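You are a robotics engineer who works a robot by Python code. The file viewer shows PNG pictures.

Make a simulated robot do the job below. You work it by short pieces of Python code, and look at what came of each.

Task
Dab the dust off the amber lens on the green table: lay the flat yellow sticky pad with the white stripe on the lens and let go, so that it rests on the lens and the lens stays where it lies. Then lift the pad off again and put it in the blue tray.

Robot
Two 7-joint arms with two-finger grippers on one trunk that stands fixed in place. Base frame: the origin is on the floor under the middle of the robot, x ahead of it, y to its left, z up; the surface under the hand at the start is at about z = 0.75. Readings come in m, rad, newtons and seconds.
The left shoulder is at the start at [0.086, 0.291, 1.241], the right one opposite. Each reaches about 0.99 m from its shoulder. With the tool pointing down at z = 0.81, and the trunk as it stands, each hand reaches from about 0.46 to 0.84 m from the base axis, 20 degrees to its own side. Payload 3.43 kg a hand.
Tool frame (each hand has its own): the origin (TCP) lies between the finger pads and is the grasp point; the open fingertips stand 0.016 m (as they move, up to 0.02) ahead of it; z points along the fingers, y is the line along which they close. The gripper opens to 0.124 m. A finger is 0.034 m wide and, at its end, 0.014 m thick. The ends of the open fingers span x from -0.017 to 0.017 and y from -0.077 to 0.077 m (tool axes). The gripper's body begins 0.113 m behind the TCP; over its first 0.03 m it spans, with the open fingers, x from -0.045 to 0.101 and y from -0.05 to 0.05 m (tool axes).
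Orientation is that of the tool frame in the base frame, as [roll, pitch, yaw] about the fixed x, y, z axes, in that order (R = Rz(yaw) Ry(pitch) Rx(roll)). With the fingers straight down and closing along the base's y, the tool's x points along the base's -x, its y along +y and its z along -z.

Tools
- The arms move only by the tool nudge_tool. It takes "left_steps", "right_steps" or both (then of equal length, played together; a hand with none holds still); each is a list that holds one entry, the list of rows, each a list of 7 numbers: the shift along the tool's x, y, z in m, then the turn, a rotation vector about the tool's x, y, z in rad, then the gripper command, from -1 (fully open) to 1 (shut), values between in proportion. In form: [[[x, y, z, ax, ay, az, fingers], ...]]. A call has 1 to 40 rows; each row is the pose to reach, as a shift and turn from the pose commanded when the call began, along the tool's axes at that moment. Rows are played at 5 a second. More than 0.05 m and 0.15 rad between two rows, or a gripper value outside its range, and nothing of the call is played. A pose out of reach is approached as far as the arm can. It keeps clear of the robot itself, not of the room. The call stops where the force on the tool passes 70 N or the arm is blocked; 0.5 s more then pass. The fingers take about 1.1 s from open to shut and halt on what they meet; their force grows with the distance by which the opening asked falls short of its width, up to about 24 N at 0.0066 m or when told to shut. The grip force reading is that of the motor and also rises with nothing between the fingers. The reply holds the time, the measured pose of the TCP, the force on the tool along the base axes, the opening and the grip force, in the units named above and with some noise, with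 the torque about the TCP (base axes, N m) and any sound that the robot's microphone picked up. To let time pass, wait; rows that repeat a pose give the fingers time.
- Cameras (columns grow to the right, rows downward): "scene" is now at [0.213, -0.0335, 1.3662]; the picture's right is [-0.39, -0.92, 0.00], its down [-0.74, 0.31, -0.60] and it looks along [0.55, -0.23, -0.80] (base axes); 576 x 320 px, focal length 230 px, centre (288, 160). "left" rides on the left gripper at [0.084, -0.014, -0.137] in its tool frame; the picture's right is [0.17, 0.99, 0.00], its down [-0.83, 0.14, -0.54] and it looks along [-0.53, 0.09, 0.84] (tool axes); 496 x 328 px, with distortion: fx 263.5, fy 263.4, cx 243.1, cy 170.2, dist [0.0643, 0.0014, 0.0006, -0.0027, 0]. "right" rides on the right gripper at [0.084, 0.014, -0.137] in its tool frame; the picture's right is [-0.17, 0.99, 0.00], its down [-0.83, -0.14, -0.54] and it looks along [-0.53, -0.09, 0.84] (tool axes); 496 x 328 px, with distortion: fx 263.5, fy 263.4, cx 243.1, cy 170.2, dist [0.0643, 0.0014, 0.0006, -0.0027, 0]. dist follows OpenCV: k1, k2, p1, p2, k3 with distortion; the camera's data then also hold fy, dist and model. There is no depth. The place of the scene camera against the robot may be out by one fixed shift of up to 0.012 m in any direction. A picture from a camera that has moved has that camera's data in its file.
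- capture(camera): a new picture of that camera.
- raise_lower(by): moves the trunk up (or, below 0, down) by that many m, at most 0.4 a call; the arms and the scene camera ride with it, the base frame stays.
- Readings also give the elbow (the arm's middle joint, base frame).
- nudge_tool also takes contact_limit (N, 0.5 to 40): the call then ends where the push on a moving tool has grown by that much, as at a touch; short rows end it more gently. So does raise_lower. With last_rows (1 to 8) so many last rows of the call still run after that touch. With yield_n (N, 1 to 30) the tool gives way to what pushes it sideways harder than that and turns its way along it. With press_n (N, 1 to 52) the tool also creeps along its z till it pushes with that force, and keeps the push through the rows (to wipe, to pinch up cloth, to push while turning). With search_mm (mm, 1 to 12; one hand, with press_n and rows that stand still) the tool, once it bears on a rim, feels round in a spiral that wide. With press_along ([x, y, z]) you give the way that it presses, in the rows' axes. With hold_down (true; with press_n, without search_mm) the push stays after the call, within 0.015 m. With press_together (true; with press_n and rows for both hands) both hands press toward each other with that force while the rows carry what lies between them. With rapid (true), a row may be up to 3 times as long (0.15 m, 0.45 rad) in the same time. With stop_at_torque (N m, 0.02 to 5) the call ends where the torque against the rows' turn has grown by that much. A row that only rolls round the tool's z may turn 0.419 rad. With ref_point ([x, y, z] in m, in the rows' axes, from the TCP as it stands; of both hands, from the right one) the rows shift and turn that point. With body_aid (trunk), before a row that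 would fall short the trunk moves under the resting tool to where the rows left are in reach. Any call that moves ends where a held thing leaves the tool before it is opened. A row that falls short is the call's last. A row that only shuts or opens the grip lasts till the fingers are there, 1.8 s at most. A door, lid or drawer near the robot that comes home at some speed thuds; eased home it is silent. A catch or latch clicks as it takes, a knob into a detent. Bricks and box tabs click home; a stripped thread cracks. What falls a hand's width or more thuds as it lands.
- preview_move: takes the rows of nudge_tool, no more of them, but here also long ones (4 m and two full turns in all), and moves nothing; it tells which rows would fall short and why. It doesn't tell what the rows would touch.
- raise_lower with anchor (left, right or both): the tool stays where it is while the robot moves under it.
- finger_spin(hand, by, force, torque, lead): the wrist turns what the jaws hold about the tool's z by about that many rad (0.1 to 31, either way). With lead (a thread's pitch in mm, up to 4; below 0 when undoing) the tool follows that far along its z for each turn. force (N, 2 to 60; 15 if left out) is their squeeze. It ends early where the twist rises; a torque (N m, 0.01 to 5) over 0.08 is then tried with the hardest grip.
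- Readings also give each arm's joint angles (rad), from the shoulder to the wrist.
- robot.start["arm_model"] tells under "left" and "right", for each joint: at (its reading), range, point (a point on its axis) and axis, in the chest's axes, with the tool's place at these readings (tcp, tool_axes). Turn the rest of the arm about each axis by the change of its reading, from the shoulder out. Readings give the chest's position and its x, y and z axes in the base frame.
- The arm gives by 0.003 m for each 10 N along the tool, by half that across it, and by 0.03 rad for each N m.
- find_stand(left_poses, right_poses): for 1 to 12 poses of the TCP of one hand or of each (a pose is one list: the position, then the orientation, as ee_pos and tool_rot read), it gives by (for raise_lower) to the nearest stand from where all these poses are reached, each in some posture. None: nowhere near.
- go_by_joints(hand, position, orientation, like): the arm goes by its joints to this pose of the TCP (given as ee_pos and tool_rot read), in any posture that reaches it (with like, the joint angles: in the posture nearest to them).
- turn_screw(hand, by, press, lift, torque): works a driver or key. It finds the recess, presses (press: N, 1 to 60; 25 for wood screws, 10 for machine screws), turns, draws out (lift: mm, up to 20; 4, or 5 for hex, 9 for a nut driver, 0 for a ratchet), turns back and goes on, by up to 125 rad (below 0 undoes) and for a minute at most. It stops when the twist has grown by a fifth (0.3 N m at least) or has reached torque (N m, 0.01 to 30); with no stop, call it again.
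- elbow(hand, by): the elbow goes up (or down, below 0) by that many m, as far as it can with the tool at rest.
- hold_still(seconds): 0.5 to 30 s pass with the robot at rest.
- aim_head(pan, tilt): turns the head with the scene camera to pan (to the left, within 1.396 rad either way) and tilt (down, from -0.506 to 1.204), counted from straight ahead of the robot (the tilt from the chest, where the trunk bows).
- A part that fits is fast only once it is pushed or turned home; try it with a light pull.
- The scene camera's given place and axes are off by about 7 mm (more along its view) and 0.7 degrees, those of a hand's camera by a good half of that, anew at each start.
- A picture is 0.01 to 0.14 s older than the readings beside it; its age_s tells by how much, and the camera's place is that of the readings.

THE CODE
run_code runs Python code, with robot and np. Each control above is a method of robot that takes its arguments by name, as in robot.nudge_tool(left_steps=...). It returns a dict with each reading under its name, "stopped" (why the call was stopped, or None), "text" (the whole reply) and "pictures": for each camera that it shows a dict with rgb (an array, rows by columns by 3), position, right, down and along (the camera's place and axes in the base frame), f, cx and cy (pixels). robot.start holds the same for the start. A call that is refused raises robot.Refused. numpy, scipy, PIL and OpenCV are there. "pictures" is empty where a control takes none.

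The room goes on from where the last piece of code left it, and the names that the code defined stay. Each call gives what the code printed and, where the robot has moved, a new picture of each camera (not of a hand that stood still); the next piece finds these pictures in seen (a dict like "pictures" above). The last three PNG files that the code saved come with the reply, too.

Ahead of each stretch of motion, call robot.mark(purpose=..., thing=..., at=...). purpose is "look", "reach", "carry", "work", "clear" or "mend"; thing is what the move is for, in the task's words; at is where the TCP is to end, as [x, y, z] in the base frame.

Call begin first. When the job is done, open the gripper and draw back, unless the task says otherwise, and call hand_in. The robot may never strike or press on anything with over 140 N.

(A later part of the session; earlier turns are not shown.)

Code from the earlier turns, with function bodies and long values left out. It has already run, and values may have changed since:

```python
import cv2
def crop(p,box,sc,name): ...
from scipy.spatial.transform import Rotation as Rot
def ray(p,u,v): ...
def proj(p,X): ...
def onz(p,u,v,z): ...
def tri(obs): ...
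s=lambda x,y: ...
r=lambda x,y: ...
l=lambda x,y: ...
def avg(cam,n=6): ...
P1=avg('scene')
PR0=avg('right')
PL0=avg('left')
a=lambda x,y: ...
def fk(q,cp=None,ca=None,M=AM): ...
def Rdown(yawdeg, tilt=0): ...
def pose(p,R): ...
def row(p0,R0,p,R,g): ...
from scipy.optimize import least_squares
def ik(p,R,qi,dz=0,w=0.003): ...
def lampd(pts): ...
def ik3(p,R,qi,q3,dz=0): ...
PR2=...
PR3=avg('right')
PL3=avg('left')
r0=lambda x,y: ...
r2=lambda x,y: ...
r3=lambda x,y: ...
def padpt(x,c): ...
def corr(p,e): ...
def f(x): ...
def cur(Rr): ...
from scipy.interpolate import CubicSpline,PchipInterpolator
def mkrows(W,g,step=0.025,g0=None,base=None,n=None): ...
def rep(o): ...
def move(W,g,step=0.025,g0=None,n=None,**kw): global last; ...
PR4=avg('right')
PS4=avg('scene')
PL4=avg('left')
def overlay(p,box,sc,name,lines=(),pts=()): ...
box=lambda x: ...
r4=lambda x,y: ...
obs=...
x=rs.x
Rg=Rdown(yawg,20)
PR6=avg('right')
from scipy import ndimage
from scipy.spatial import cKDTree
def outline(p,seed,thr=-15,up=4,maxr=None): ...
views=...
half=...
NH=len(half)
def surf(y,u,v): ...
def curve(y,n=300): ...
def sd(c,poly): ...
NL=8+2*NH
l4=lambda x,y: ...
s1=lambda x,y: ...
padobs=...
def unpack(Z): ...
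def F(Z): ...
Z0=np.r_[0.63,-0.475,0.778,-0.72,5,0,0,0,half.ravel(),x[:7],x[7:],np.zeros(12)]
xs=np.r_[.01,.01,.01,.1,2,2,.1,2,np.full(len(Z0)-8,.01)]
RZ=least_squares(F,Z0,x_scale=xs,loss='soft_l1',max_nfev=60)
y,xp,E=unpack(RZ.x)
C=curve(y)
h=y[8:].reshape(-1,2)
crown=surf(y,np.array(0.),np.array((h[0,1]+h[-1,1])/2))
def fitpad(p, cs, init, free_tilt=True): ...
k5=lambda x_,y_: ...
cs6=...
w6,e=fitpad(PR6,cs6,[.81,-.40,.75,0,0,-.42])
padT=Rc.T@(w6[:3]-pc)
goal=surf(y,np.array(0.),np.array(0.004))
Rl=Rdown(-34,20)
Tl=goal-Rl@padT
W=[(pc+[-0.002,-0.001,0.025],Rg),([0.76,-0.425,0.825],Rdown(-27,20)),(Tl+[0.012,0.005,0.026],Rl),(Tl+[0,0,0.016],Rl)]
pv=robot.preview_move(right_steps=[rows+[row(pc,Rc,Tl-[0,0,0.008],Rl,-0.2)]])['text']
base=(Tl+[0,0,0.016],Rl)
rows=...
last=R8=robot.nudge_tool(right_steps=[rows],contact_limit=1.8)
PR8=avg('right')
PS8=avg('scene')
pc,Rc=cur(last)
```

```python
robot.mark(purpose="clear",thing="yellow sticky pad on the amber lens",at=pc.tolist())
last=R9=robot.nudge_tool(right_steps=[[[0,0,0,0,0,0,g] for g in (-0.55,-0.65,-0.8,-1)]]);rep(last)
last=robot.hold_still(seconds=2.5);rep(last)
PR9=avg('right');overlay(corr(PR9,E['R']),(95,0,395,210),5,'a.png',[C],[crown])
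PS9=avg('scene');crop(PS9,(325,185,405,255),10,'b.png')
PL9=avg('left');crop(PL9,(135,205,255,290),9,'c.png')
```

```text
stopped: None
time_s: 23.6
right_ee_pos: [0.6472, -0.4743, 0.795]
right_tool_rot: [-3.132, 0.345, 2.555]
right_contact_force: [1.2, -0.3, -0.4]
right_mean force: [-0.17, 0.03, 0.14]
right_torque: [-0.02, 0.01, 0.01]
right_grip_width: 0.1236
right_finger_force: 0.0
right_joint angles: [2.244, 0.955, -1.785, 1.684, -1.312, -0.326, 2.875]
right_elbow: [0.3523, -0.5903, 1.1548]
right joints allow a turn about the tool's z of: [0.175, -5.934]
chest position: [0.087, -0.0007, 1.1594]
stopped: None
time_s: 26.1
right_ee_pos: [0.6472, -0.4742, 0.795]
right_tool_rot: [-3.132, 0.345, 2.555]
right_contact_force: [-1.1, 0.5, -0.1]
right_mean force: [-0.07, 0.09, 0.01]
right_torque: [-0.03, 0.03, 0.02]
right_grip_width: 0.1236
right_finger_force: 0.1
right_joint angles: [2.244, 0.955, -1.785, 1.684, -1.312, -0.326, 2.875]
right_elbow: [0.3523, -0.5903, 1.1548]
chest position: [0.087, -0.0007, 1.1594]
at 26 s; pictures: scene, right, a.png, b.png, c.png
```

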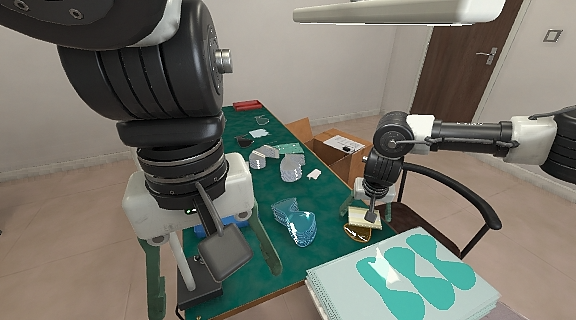

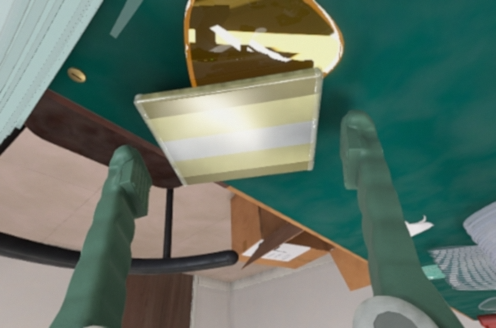

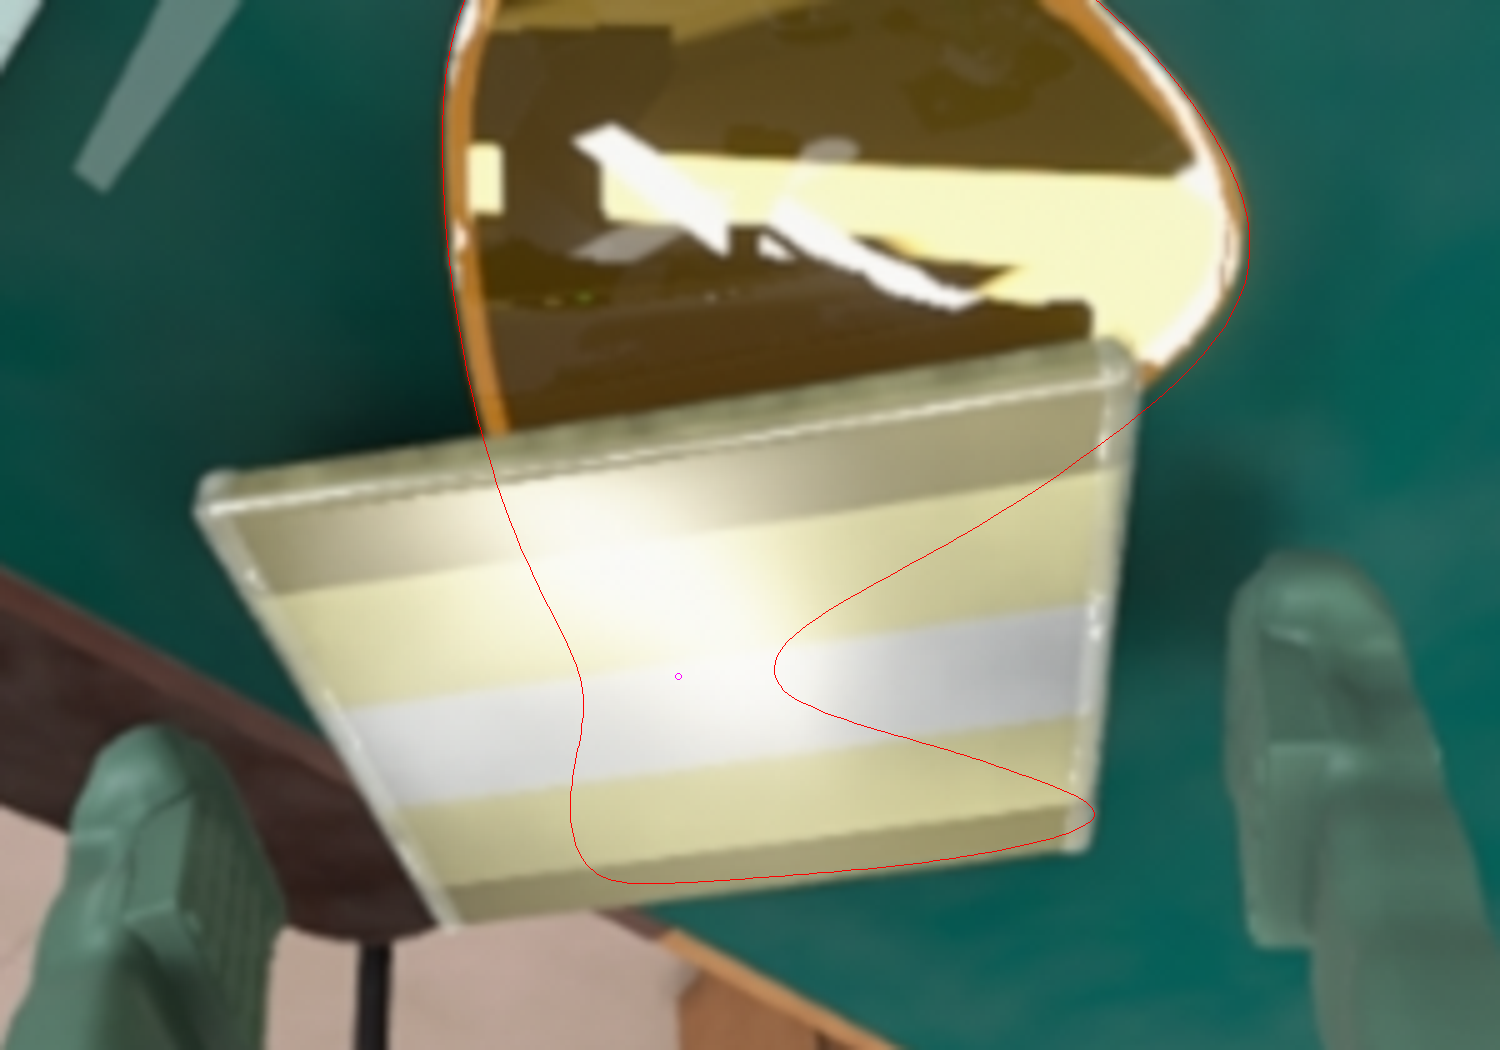

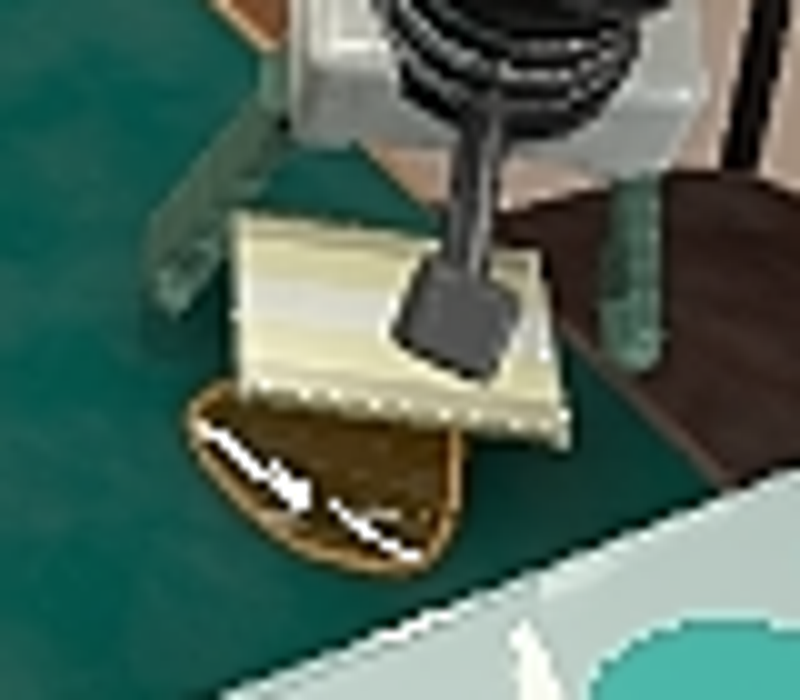

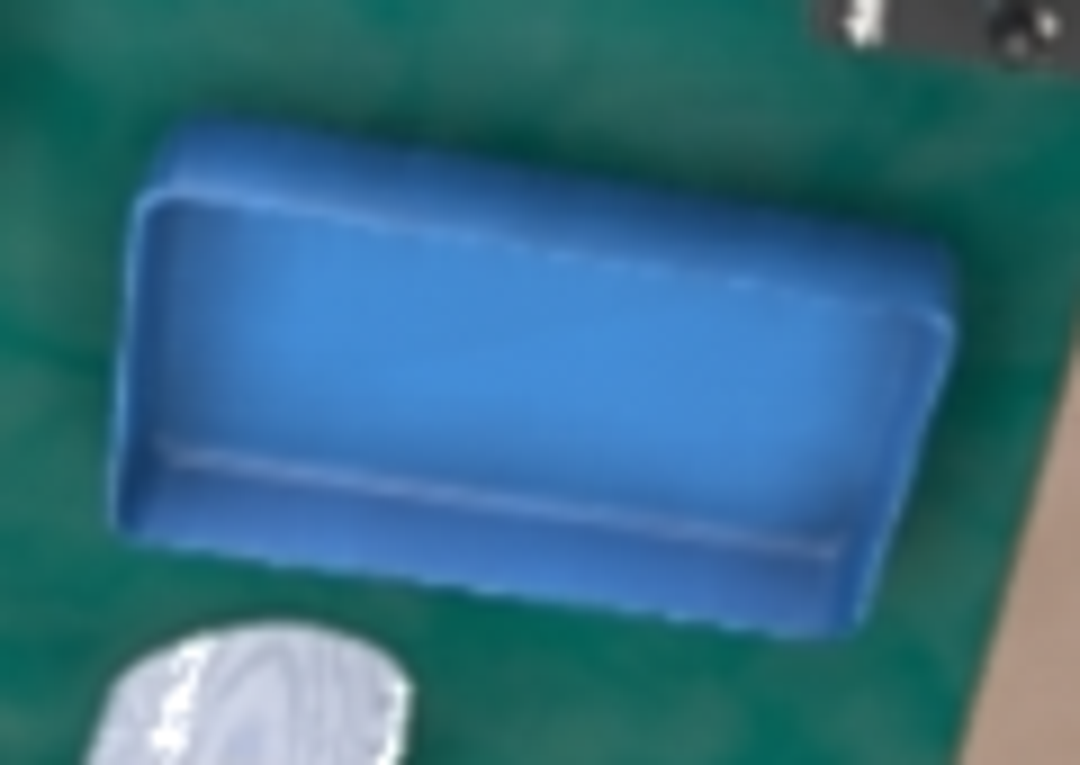

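```python
cL=lambda o:(corr(o[0],E['L']),o[1],o[2]);cS=lambda o:(corr(o[0],E['S']),o[1],o[2]);cR=lambda o:(corr(o[0],E['R']),o[1],o[2])
l9=lambda x_,y_:(PL9,135+x_/9-.5,205+y_/9-.5)
# rim height from the near wall: foot on the table, rim above it
foot=onz(*cL(l9(560,168)),0.75);print('foot',foot)
for z in (0.775,0.78,0.785):
    print(z,onz(*cL(l9(560,255)),z).round(3),[onz(*cL(l9(*q)),z).round(3)[:2].tolist() for q in [(132,183),(962,310),(853,646),(106,535)]])
    print('   scene',[onz(*cS(s(*q)),z).round(3)[:2].tolist() for q in [(402,360),(120,432),(97,308),(356,247)]])
print('stack top corner',tri([cL(l4(440,330)),cS(s1(345,358)),cR(r(748,385))]))
print('stack far tip',tri([cS(s1(205,225)),cR(r(806,582)),cR((PR2,872/2,72/2))]))
print('white stack',[onz(*cL(l9(280,620)),0.75).round(3)])
```

```text
foot [ 0.7860876  -0.07830458  0.75      ]
0.775 [ 0.79  -0.074  0.775] [[0.782, -0.176], [0.792, 0.026], [0.928, 0.019], [0.913, -0.183]]
   scene [[0.783, -0.17], [0.792, 0.03], [0.922, 0.024], [0.914, -0.176]]
0.78 [ 0.785 -0.074  0.78 ] [[0.777, -0.174], [0.787, 0.025], [0.921, 0.018], [0.906, -0.181]]
   scene [[0.778, -0.169], [0.787, 0.029], [0.916, 0.023], [0.908, -0.175]]
0.785 [ 0.779 -0.074  0.785] [[0.772, -0.173], [0.782, 0.024], [0.914, 0.018], [0.899, -0.179]]
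   scene [[0.773, -0.168], [0.782, 0.029], [0.91, 0.023], [0.902, -0.174]]
stack top corner (array([ 0.6751, -0.3099,  0.8275]), [0.0028, 0.0053, 0.0025])
stack far tip (array([ 0.7669, -0.2909,  0.8262]), [0.0024, 0.0013, 0.0014])
white stack [array([ 0.978, -0.142,  0.75 ])]
at 26 s; pictures: none, as the robot has not moved
```

```python
pc,Rc=cur(last)
Rtr=Rdown(-3,20);Tt=np.array([0.841,-0.085,0.753])-Rtr@padT;print(Tt)
Wt=[([0.675,-0.455,0.885],Rdown(-30,20)),([0.74,-0.35,0.915],Rdown(-21,20)),([0.805,-0.20,0.905],Rdown(-10,20)),(Tt+[-0.008,-0.012,0.085],Rtr),(Tt+[0,0,0.045],Rtr)]
print(robot.preview_move(right_steps=[mkrows([(pc+[0,0,0.04],Rc)]+Wt+[(Tt-[0,0,0.004],Rtr)],-1,step=0.025)])['text'])
robot.mark(purpose="reach",thing="yellow sticky pad on the amber lens",at=(pc-[0,0,0.001]).tolist())
last=robot.nudge_tool(right_steps=[[row(pc,Rc,pc+[0.0005,-0.0005,-0.001],Rc,g) for g in (-0.8,-0.65,-0.55,-0.2,-0.2)]]);rep(last)
if 0.093<last['right_grip_width']<0.1 and last['right_finger_force']>15:
    pc,Rc=cur(last)
    robot.mark(purpose="carry",thing="yellow sticky pad to the blue tray",at=Tt.tolist())
    R10=move([(pc+[0,0,0.045],Rc)],-0.2,n=6)
PR10=avg('right');overlay(corr(PR10,E['R']),(95,0,395,210),5,'a.png',[C],[crown])
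PS10=avg('scene');overlay(corr(PS10,E['S']),(325,175,405,255),10,'b.png',[C])
```

```text
[ 0.84554796 -0.08169461  0.77434852]
right hand would fall short: row 26 (row 26: the arm would meet the robot's body; short by 0.007 m and 0.0 rad; another posture of the arm reaches the last pose; with body_aid the robot looks for a place from which the rows are in reach)
stopped: None
time_s: 27.6
right_ee_pos: [0.6491, -0.4744, 0.7939]
right_tool_rot: [-3.132, 0.345, 2.555]
right_contact_force: [0.1, 0.0, -0.5]
right_mean force: [-0.19, 0.19, -0.01]
right_torque: [-0.01, 0.0, 0.02]
right_grip_width: 0.0966
right_finger_force: 23.7
right_joint angles: [2.243, 0.953, -1.785, 1.679, -1.311, -0.326, 2.871]
right_elbow: [0.3524, -0.5872, 1.1541]
right joints allow a turn about the tool's z of: [0.175, -5.934]
chest position: [0.087, -0.0007, 1.1594]
stopped: stopped in row 6 (right hand): the held thing left the tool; the commanded pose is now the measured one
time_s: 29.4
right_ee_pos: [0.6477, -0.4765, 0.8412]
right_tool_rot: [-3.135, 0.349, 2.552]
right_contact_force: [-0.3, 0.6, -0.3]
right_torque: [0.0, -0.01, 0.01]
right_grip_width: 0.0739
right_finger_force: 0.1
right_joint angles: [2.414, 0.948, -1.906, 1.716, -1.326, -0.236, 2.911]
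right_elbow: [0.3471, -0.5835, 1.1938]
right joints allow a turn about the tool's z of: [0.0, -5.934]
chest position: [0.0847, -0.0007, 1.1593]
stopped in row 6 (right hand): the held thing left the tool; the commanded pose is now the measured one
at 29 s; pictures: scene, right, a.png, b.png
```

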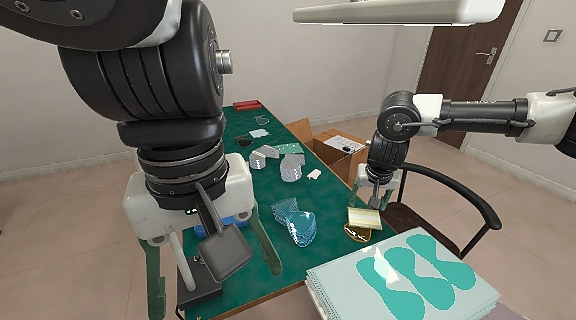

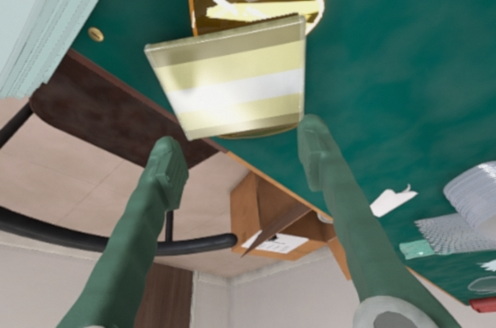

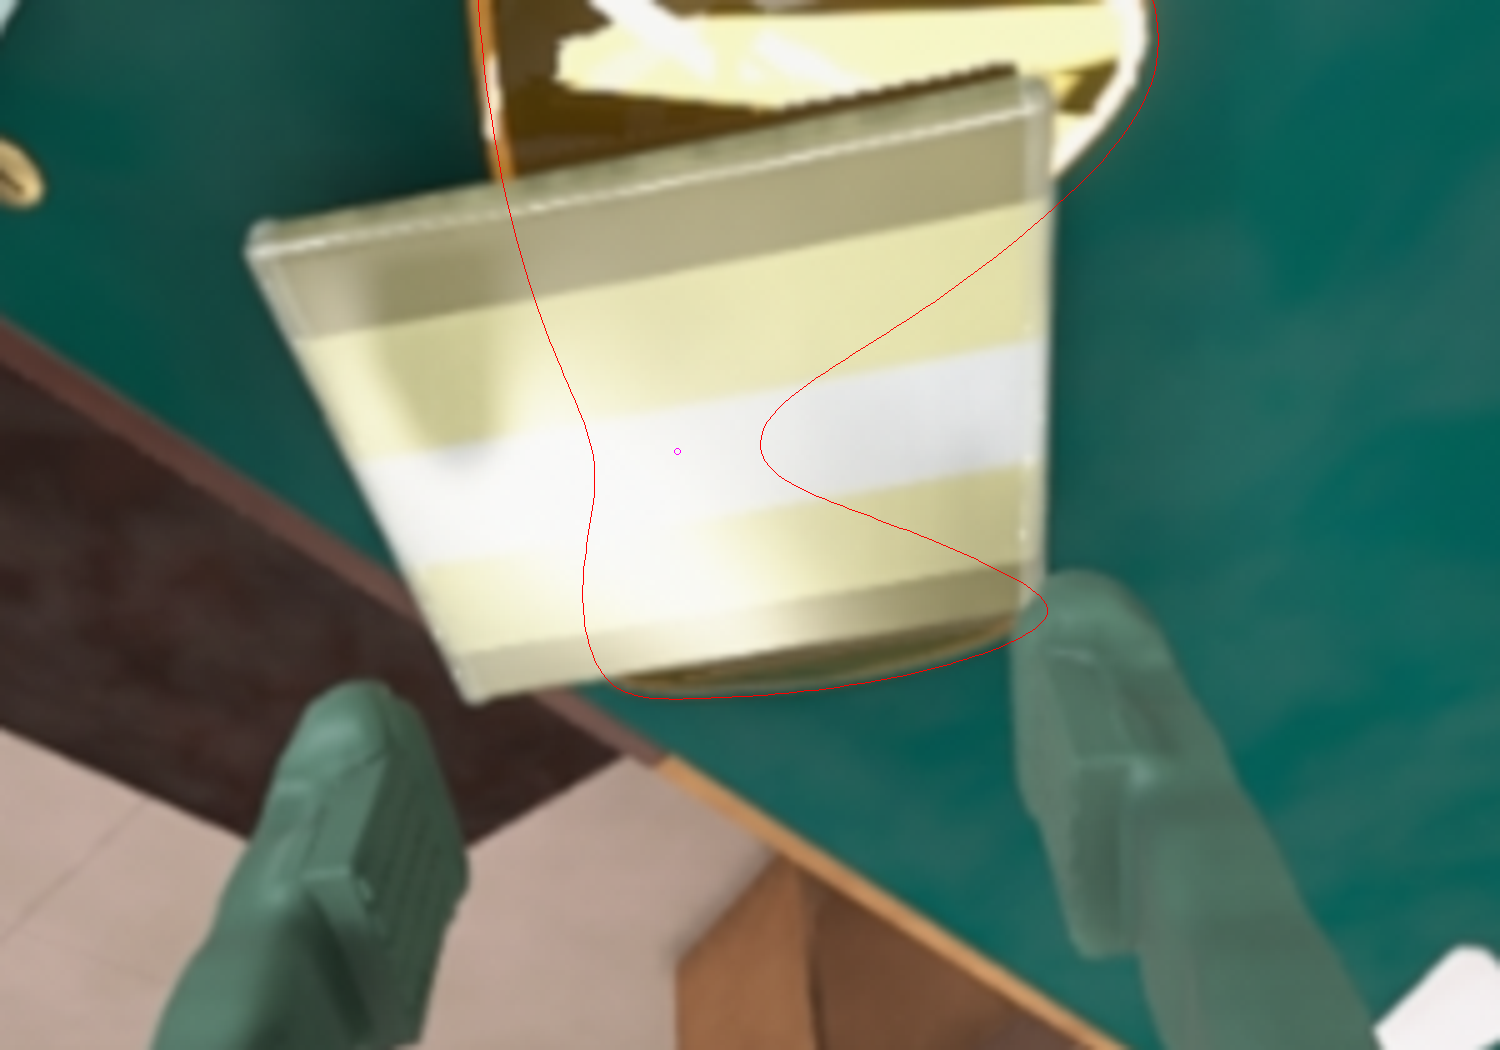

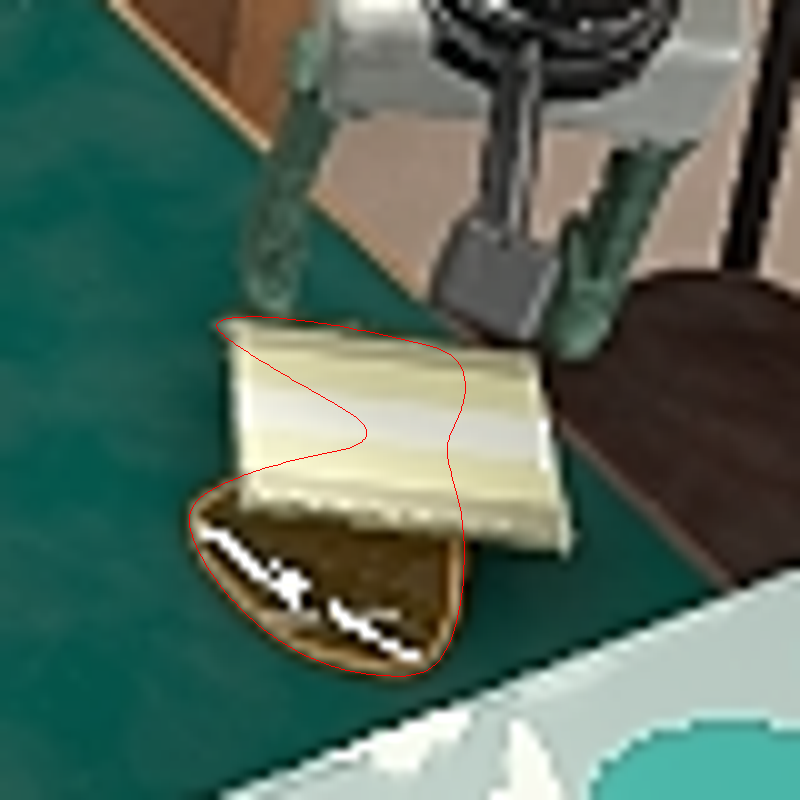

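```python
k0=lambda x_,y_:(95+x_/5-.5,y_/5-.5)
cs10=[((-1,-1,1),*k0(244,252)),((-1,-1,0),*k0(255,223)),((-1,1,0),*k0(1042,72)),((-1,1,1),*k0(1056,102)),((1,-1,1),*k0(466,707))]
w10,e=fitpad(PR10,cs10,[.64,-.476,.7735,0,0,-.6]);print('now',w10.round(4),np.degrees(w10[3:]).round(1),e)
cs9=[((-1,-1,1),*k0(192,513)),((-1,-1,0),*k0(205,473)),((-1,1,0),*k0(1127,337)),((-1,1,1),*k0(1144,378)),((1,-1,1),*k0(443,932)),((1,1,1),*k0(1089,851))]
w9,e=fitpad(PR9,cs9,[.64,-.476,.7735,0,0,-.6]);print('before',w9.round(4),np.degrees(w9[3:]).round(1),e)
def intool(p,Rr,uv,xx):
    pc,Rc=cur(Rr);o,d=ray(corr(p,E['R']),*uv);o=Rc.T@(o-pc);d=Rc.T@d
    return (o+d*(xx-o[0])/d[0]).round(4)
for nm,p,Rr,qs in [('open',PR9,R9,[(187,790),(177,903),(1262,630),(1270,748)]),('74',PR10,R10,[(385,750),(350,872),(1050,648),(1078,768)]),('96',PR8,R8,[(305,765),(272,880),(1135,640),(1160,752)])]:
    print(nm,[intool(p,Rr,k0(*q),0.017).tolist() for q in qs])
crop(PR10,(120,120,220,230),9,'a.png');crop(PR8,(105,120,205,230),9,'b.png')
```

```text
now [ 0.6405 -0.4751  0.7737  0.0247 -0.0163 -0.575 ] [  1.4  -0.9 -32.9] 0.42446522030138567
before [ 0.6437 -0.4764  0.7725  0.0171  0.0105 -0.5972] [  1.    0.6 -34.2] 0.5490168712364607
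open [[0.017, -0.0617, -0.0053], [0.017, -0.0542, -0.0292], [0.017, 0.056, -0.0067], [0.017, 0.0488, -0.0304]]
74 [[0.017, -0.0403, -0.0006], [0.017, -0.0379, -0.0265], [0.017, 0.0352, -0.0006], [0.017, 0.0324, -0.027]]
96 [[0.017, -0.0484, -0.0041], [0.017, -0.045, -0.0284], [0.017, 0.0445, -0.0055], [0.017, 0.0406, -0.0296]]
at 29 s; pictures: a.png, b.png
```

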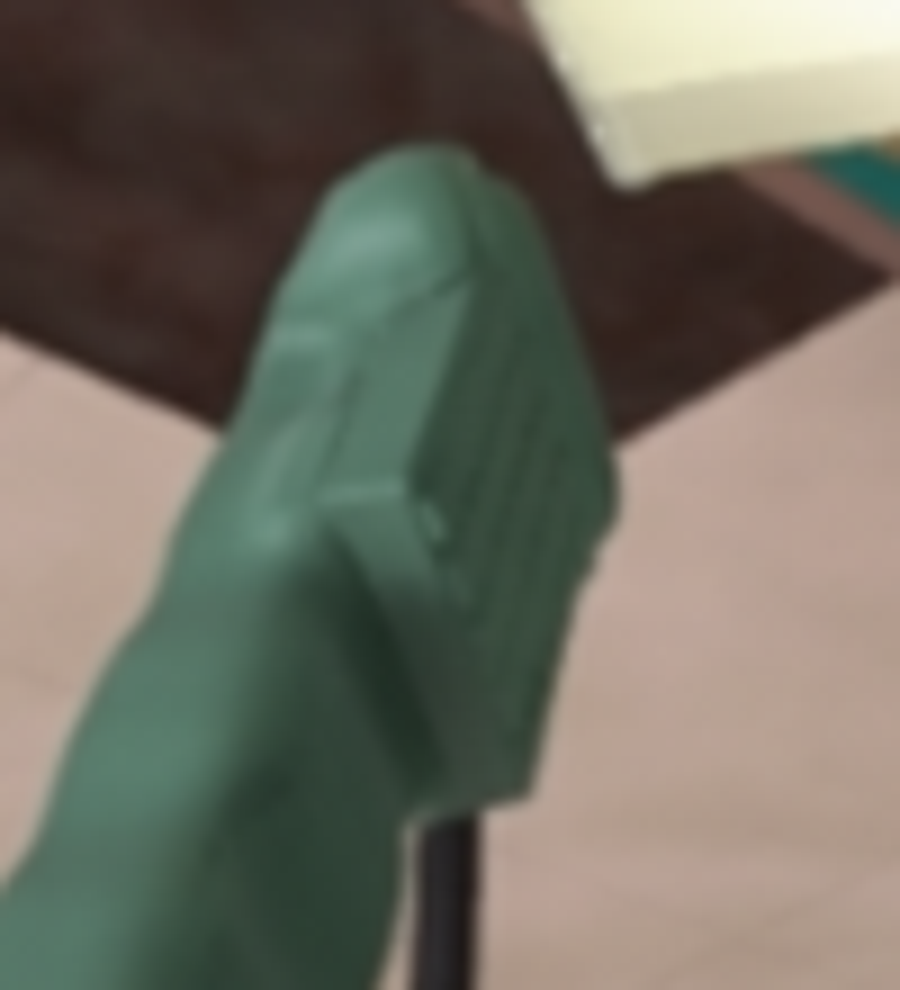

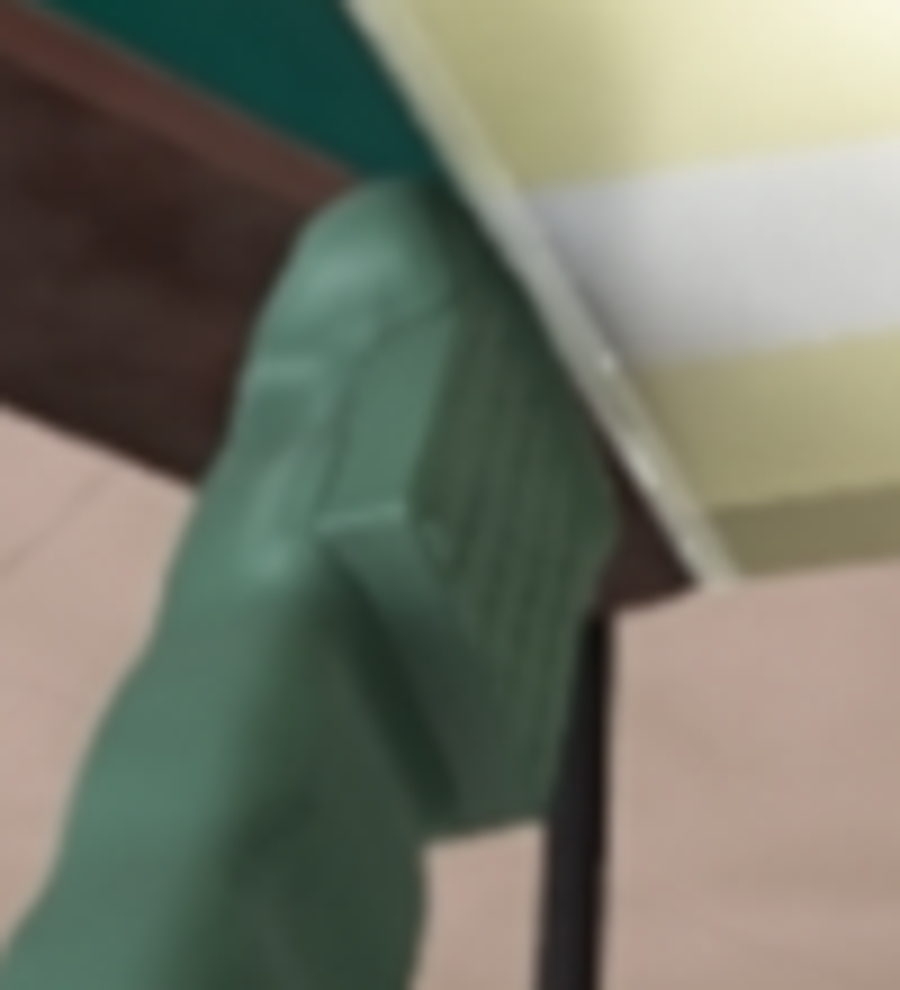

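```python
Rl2=Rdown(-33,20);fw=np.array([np.cos(-.576),np.sin(-.576),0]);lf=np.array([-fw[1],fw[0],0])
T2=w10[:3]+0.001*fw+0.003*lf;T2[2]=0.788;print(T2)
robot.mark(purpose="mend",thing="yellow sticky pad, to grip it again deeper",at=T2.tolist())
R11=move([(T2+[0,0,0.02],Rl2),(T2,Rl2)],-0.9,n=9,contact_limit=3)
PR11=avg('right');overlay(corr(PR11,E['R']),(95,0,395,210),5,'a.png',[C],[crown])
PS11=avg('scene');overlay(corr(PS11,E['S']),(325,175,405,255),10,'b.png',[C])
```

```text
[ 0.6429734  -0.47309661  0.788     ]
stopped: None
time_s: 32.0
right_ee_pos: [0.6426, -0.4731, 0.7846]
right_tool_rot: [3.139, 0.346, 2.568]
right_contact_force: [0.0, 0.8, -0.7]
right_torque: [0.02, 0.0, -0.03]
right_grip_width: 0.1173
right_finger_force: 0.1
right_joint angles: [2.304, 0.956, -1.911, 1.71, -1.225, -0.305, 2.88]
right_elbow: [0.3497, -0.5867, 1.1621]
right joints allow a turn about the tool's z of: [0.175, -5.934]
chest position: [0.0847, -0.0007, 1.1594]
at 32 s; pictures: scene, right, a.png, b.png
```

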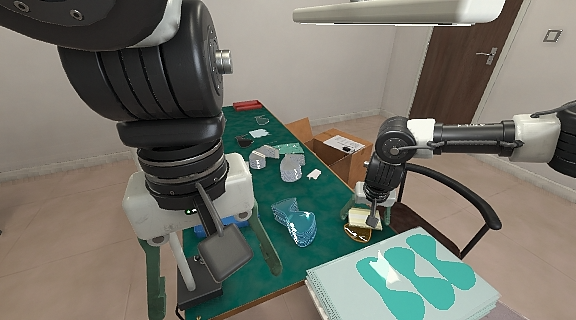

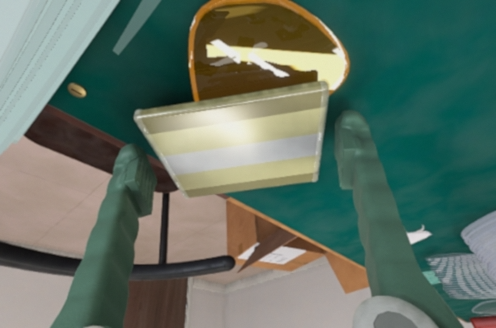

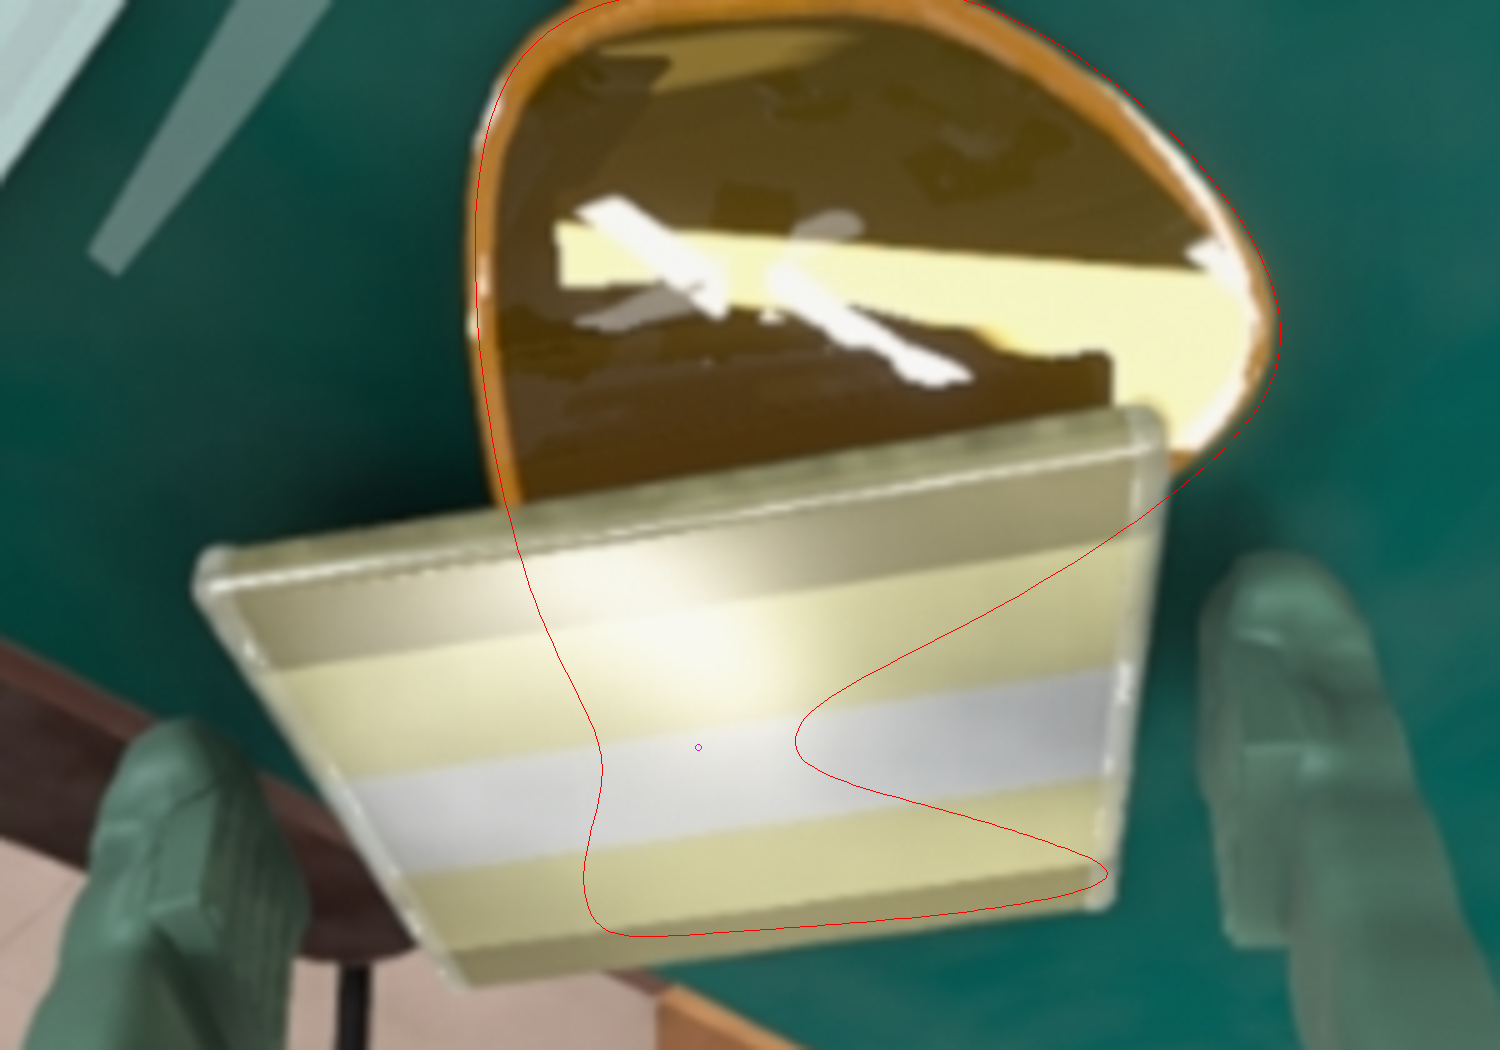

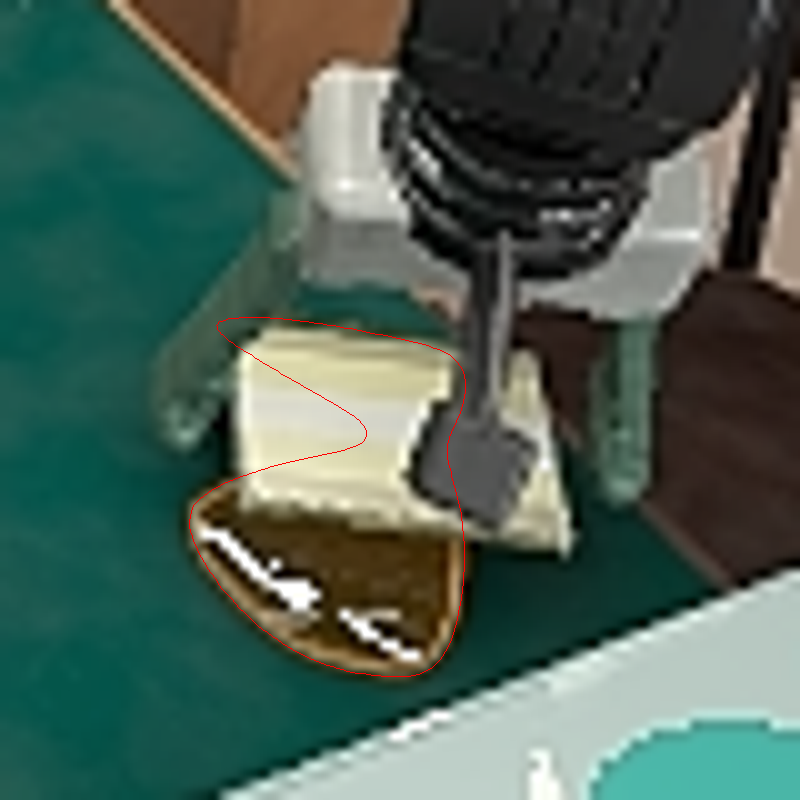

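```python
pc,Rc=cur(last)
last=R12=robot.nudge_tool(right_steps=[[row(pc,Rc,pc+[0,0,0.003],Rc,g) for g in (-0.8,-0.7,-0.62,-0.55,-0.2,-0.2)]]);rep(last)
PR12=avg('right');overlay(corr(PR12,E['R']),(95,0,395,210),5,'a.png',[C],[crown])
```

```text
stopped: None
time_s: 33.9
right_ee_pos: [0.6434, -0.4747, 0.79]
right_tool_rot: [3.139, 0.346, 2.568]
right_contact_force: [-0.5, -0.6, 0.4]
right_mean force: [-0.18, -0.13, -0.15]
right_torque: [0.01, -0.04, -0.02]
right_grip_width: 0.0969
right_finger_force: 22.0
right_joint angles: [2.309, 0.958, -1.908, 1.714, -1.232, -0.302, 2.882]
right_elbow: [0.3493, -0.5887, 1.1636]
right joints allow a turn about the tool's z of: [0.175, -5.934]
chest position: [0.0846, -0.0006, 1.1594]
at 34 s; pictures: scene, right, a.png
```

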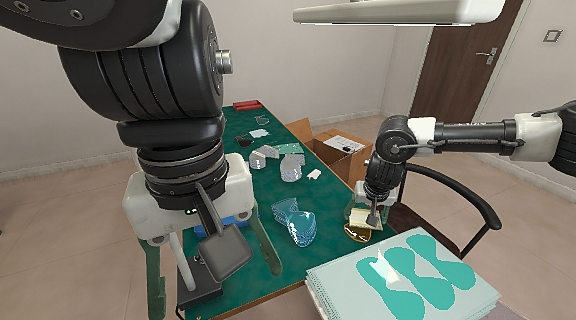

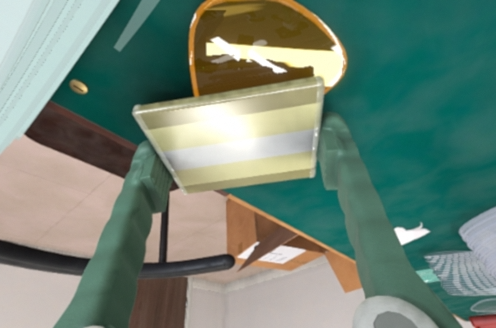

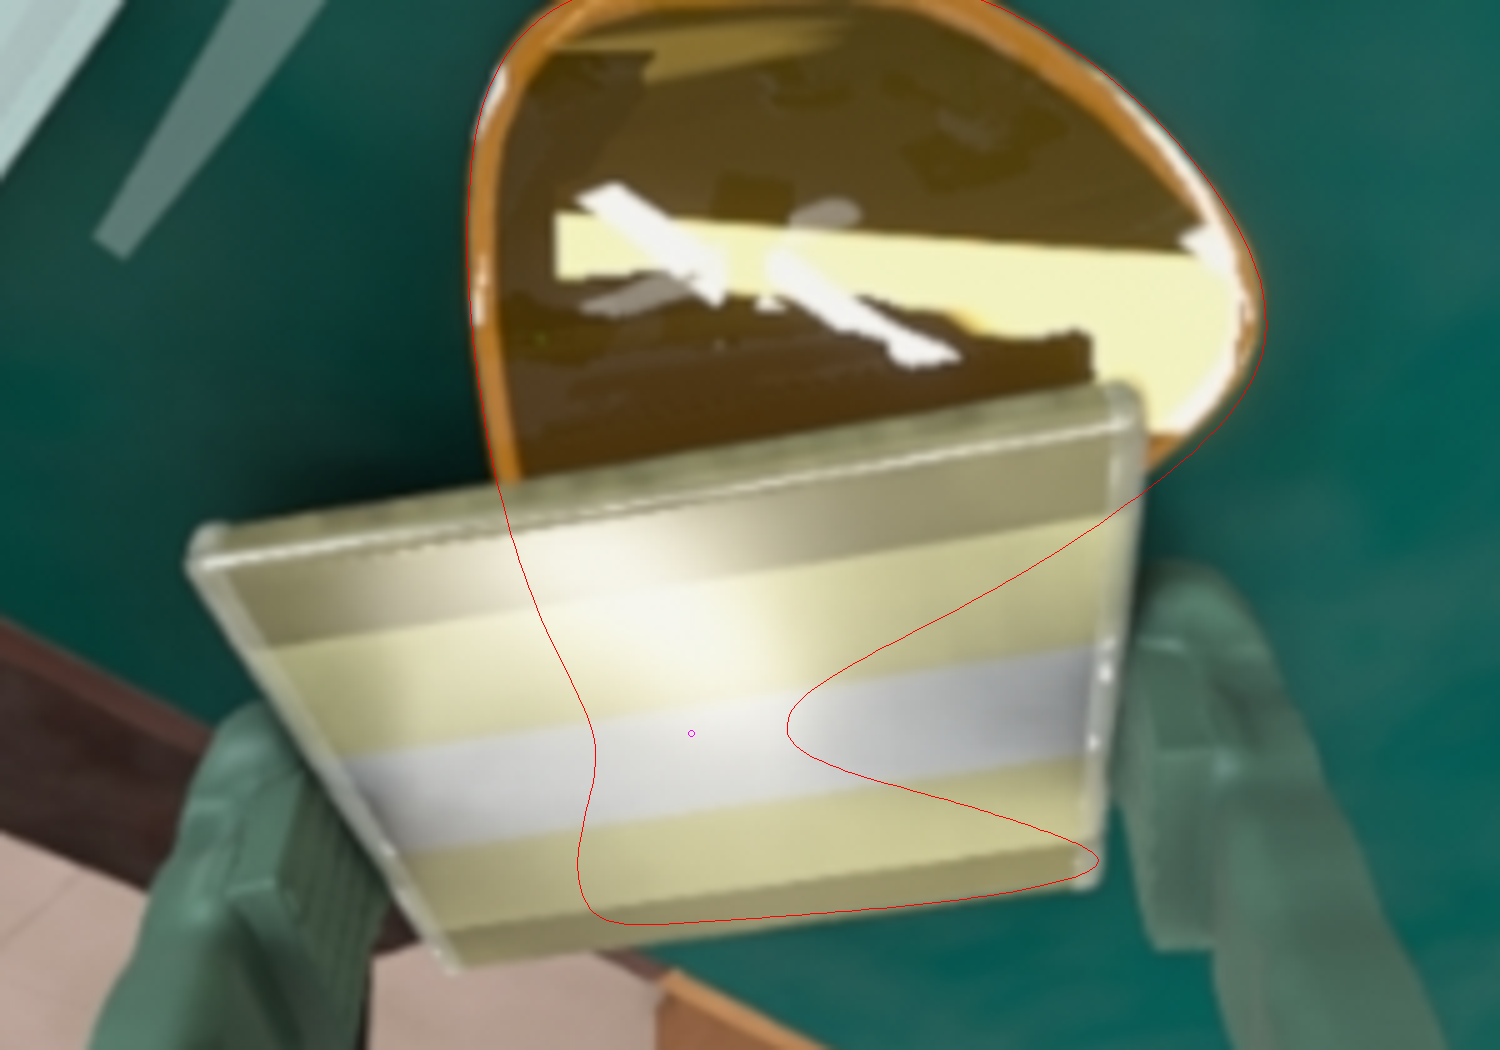

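```python
cs12=[((-1,-1,1),*k0(184,568)),((-1,-1,0),*k0(198,526)),((-1,1,0),*k0(1133,380)),((-1,1,1),*k0(1151,423)),((1,-1,1),*k0(445,976)),((1,1,1),*k0(1096,888))]
w12,e=fitpad(PR12,cs12,[.64,-.476,.7735,0,0,-.6]);print(w12.round(4),np.degrees(w12[3:]).round(1),e)
pc,Rc=cur(last);padT=Rc.T@(w12[:3]-pc);print('pad in tool',padT.round(4))
Tt=np.array([0.841,-0.085,0.753])-Rtr@padT;Tt[2]=0.774
robot.mark(purpose="carry",thing="yellow sticky pad to the blue tray",at=Tt.tolist())
R13=move([(pc+[0,0,0.035],Rc)],1,n=9)
PR13=avg('right');overlay(corr(PR13,E['R']),(95,0,395,210),5,'a.png',[C],[crown])
PS13=avg('scene');overlay(corr(PS13,E['S']),(325,175,405,255),10,'b.png',[C])
```

```text
[ 0.6407 -0.4755  0.7727  0.0173  0.0056 -0.5752] [  1.    0.3 -33. ] 0.5305711600179563
pad in tool [ 0.0076 -0.0022  0.0156]
stopped: None
time_s: 36.0
right_ee_pos: [0.6443, -0.472, 0.8256]
right_tool_rot: [3.139, 0.346, 2.568]
right_contact_force: [-0.2, 0.1, 0.5]
right_torque: [-0.01, 0.0, 0.0]
right_grip_width: 0.0969
right_finger_force: 22.8
right_joint angles: [2.375, 0.962, -1.897, 1.735, -1.299, -0.26, 2.899]
right_elbow: [0.3453, -0.5875, 1.1851]
right joints allow a turn about the tool's z of: [0.0, -5.934]
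chest position: [0.0862, 0.0005, 1.1612]
at 36 s; pictures: scene, right, a.png, b.png
```

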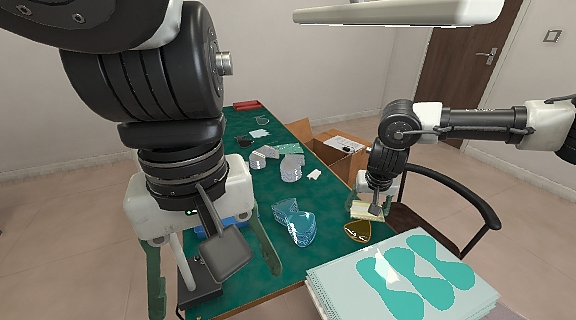

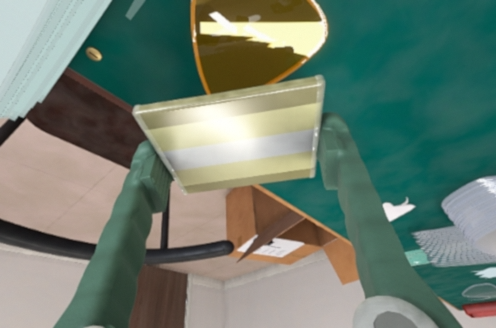

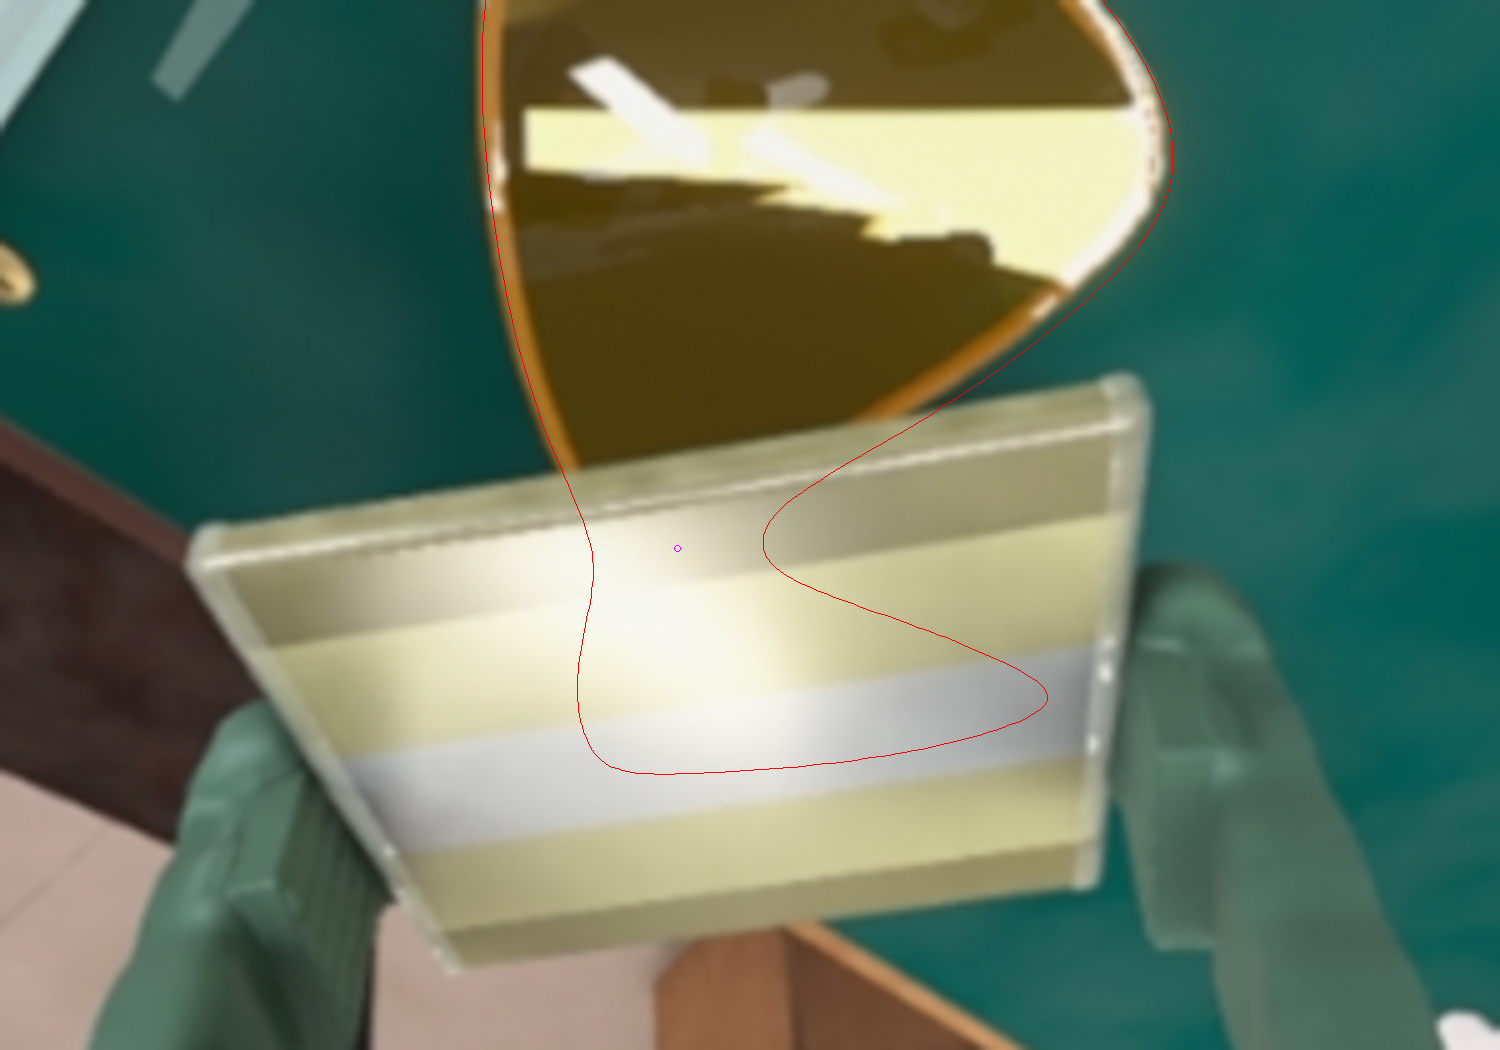

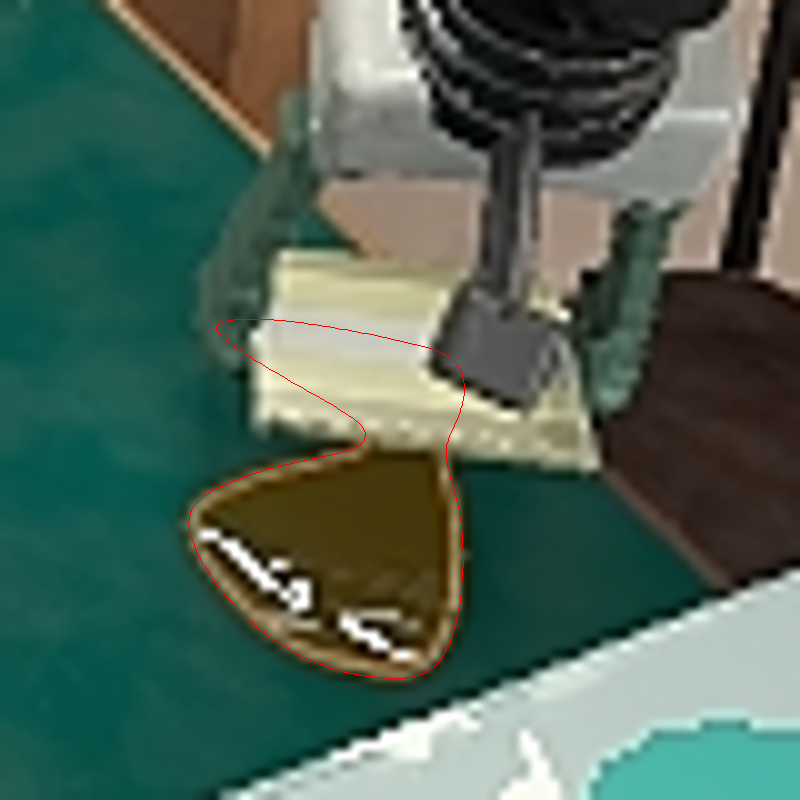

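```python
ok=None
for t in (23,25,27):
    Rtr=Rdown(-3,t);Tt=np.array([0.842,-0.086,0.757])-Rtr@padT;Tt[2]=0.774
    Wt=[([0.675,-0.455,0.88],Rdown(-29,20)),([0.74,-0.35,0.90],Rdown(-21,21)),([0.808,-0.20,0.895],Rdown(-10,t)),(Tt+[-0.008,-0.014,0.085],Rtr),(Tt+[0,0,0.045],Rtr)]
    rows=mkrows(Wt,1,step=0.022);pc,Rc=cur(last)
    pv=robot.preview_move(right_steps=[rows+[row(pc,Rc,Tt+[0,0,dz],Rtr,1) for dz in (0.02,-0.004)]])['text'];print(t,len(rows),pv)
    if pv.startswith('every'): ok=t;break
if ok:
    last=R14=robot.nudge_tool(right_steps=[rows]);rep(last)
    PR14=avg('right');PL14=avg('left')
    rim=[[0.778,-0.173,.779],[0.788,0.026,.779],[0.920,0.02,.779],[0.908,-0.179,.779],[0.778,-0.173,.779]]
    overlay(corr(PR14,E['R']),(0,0,496,328),3,'a.png',[rim])
    crop(PL14,(125,195,265,300),8,'b.png')
```

```text
23 31 every row is in reach
stopped: None
time_s: 43.0
right_ee_pos: [0.8434, -0.0837, 0.8179]
right_tool_rot: [-3.139, 0.403, 3.086]
right_contact_force: [0.2, -0.2, 0.0]
right_torque: [-0.02, -0.02, -0.02]
right_grip_width: 0.0969
right_finger_force: 22.7
right_joint angles: [2.206, -0.103, -1.822, 0.56, -1.148, -0.058, 2.328]
right_elbow: [0.4827, -0.2194, 1.1446]
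right joints allow a turn about the tool's z of: [3.316, 0.0]
chest position: [0.0874, -0.0007, 1.1596]
at 43 s; pictures: scene, right, a.png, b.png
```

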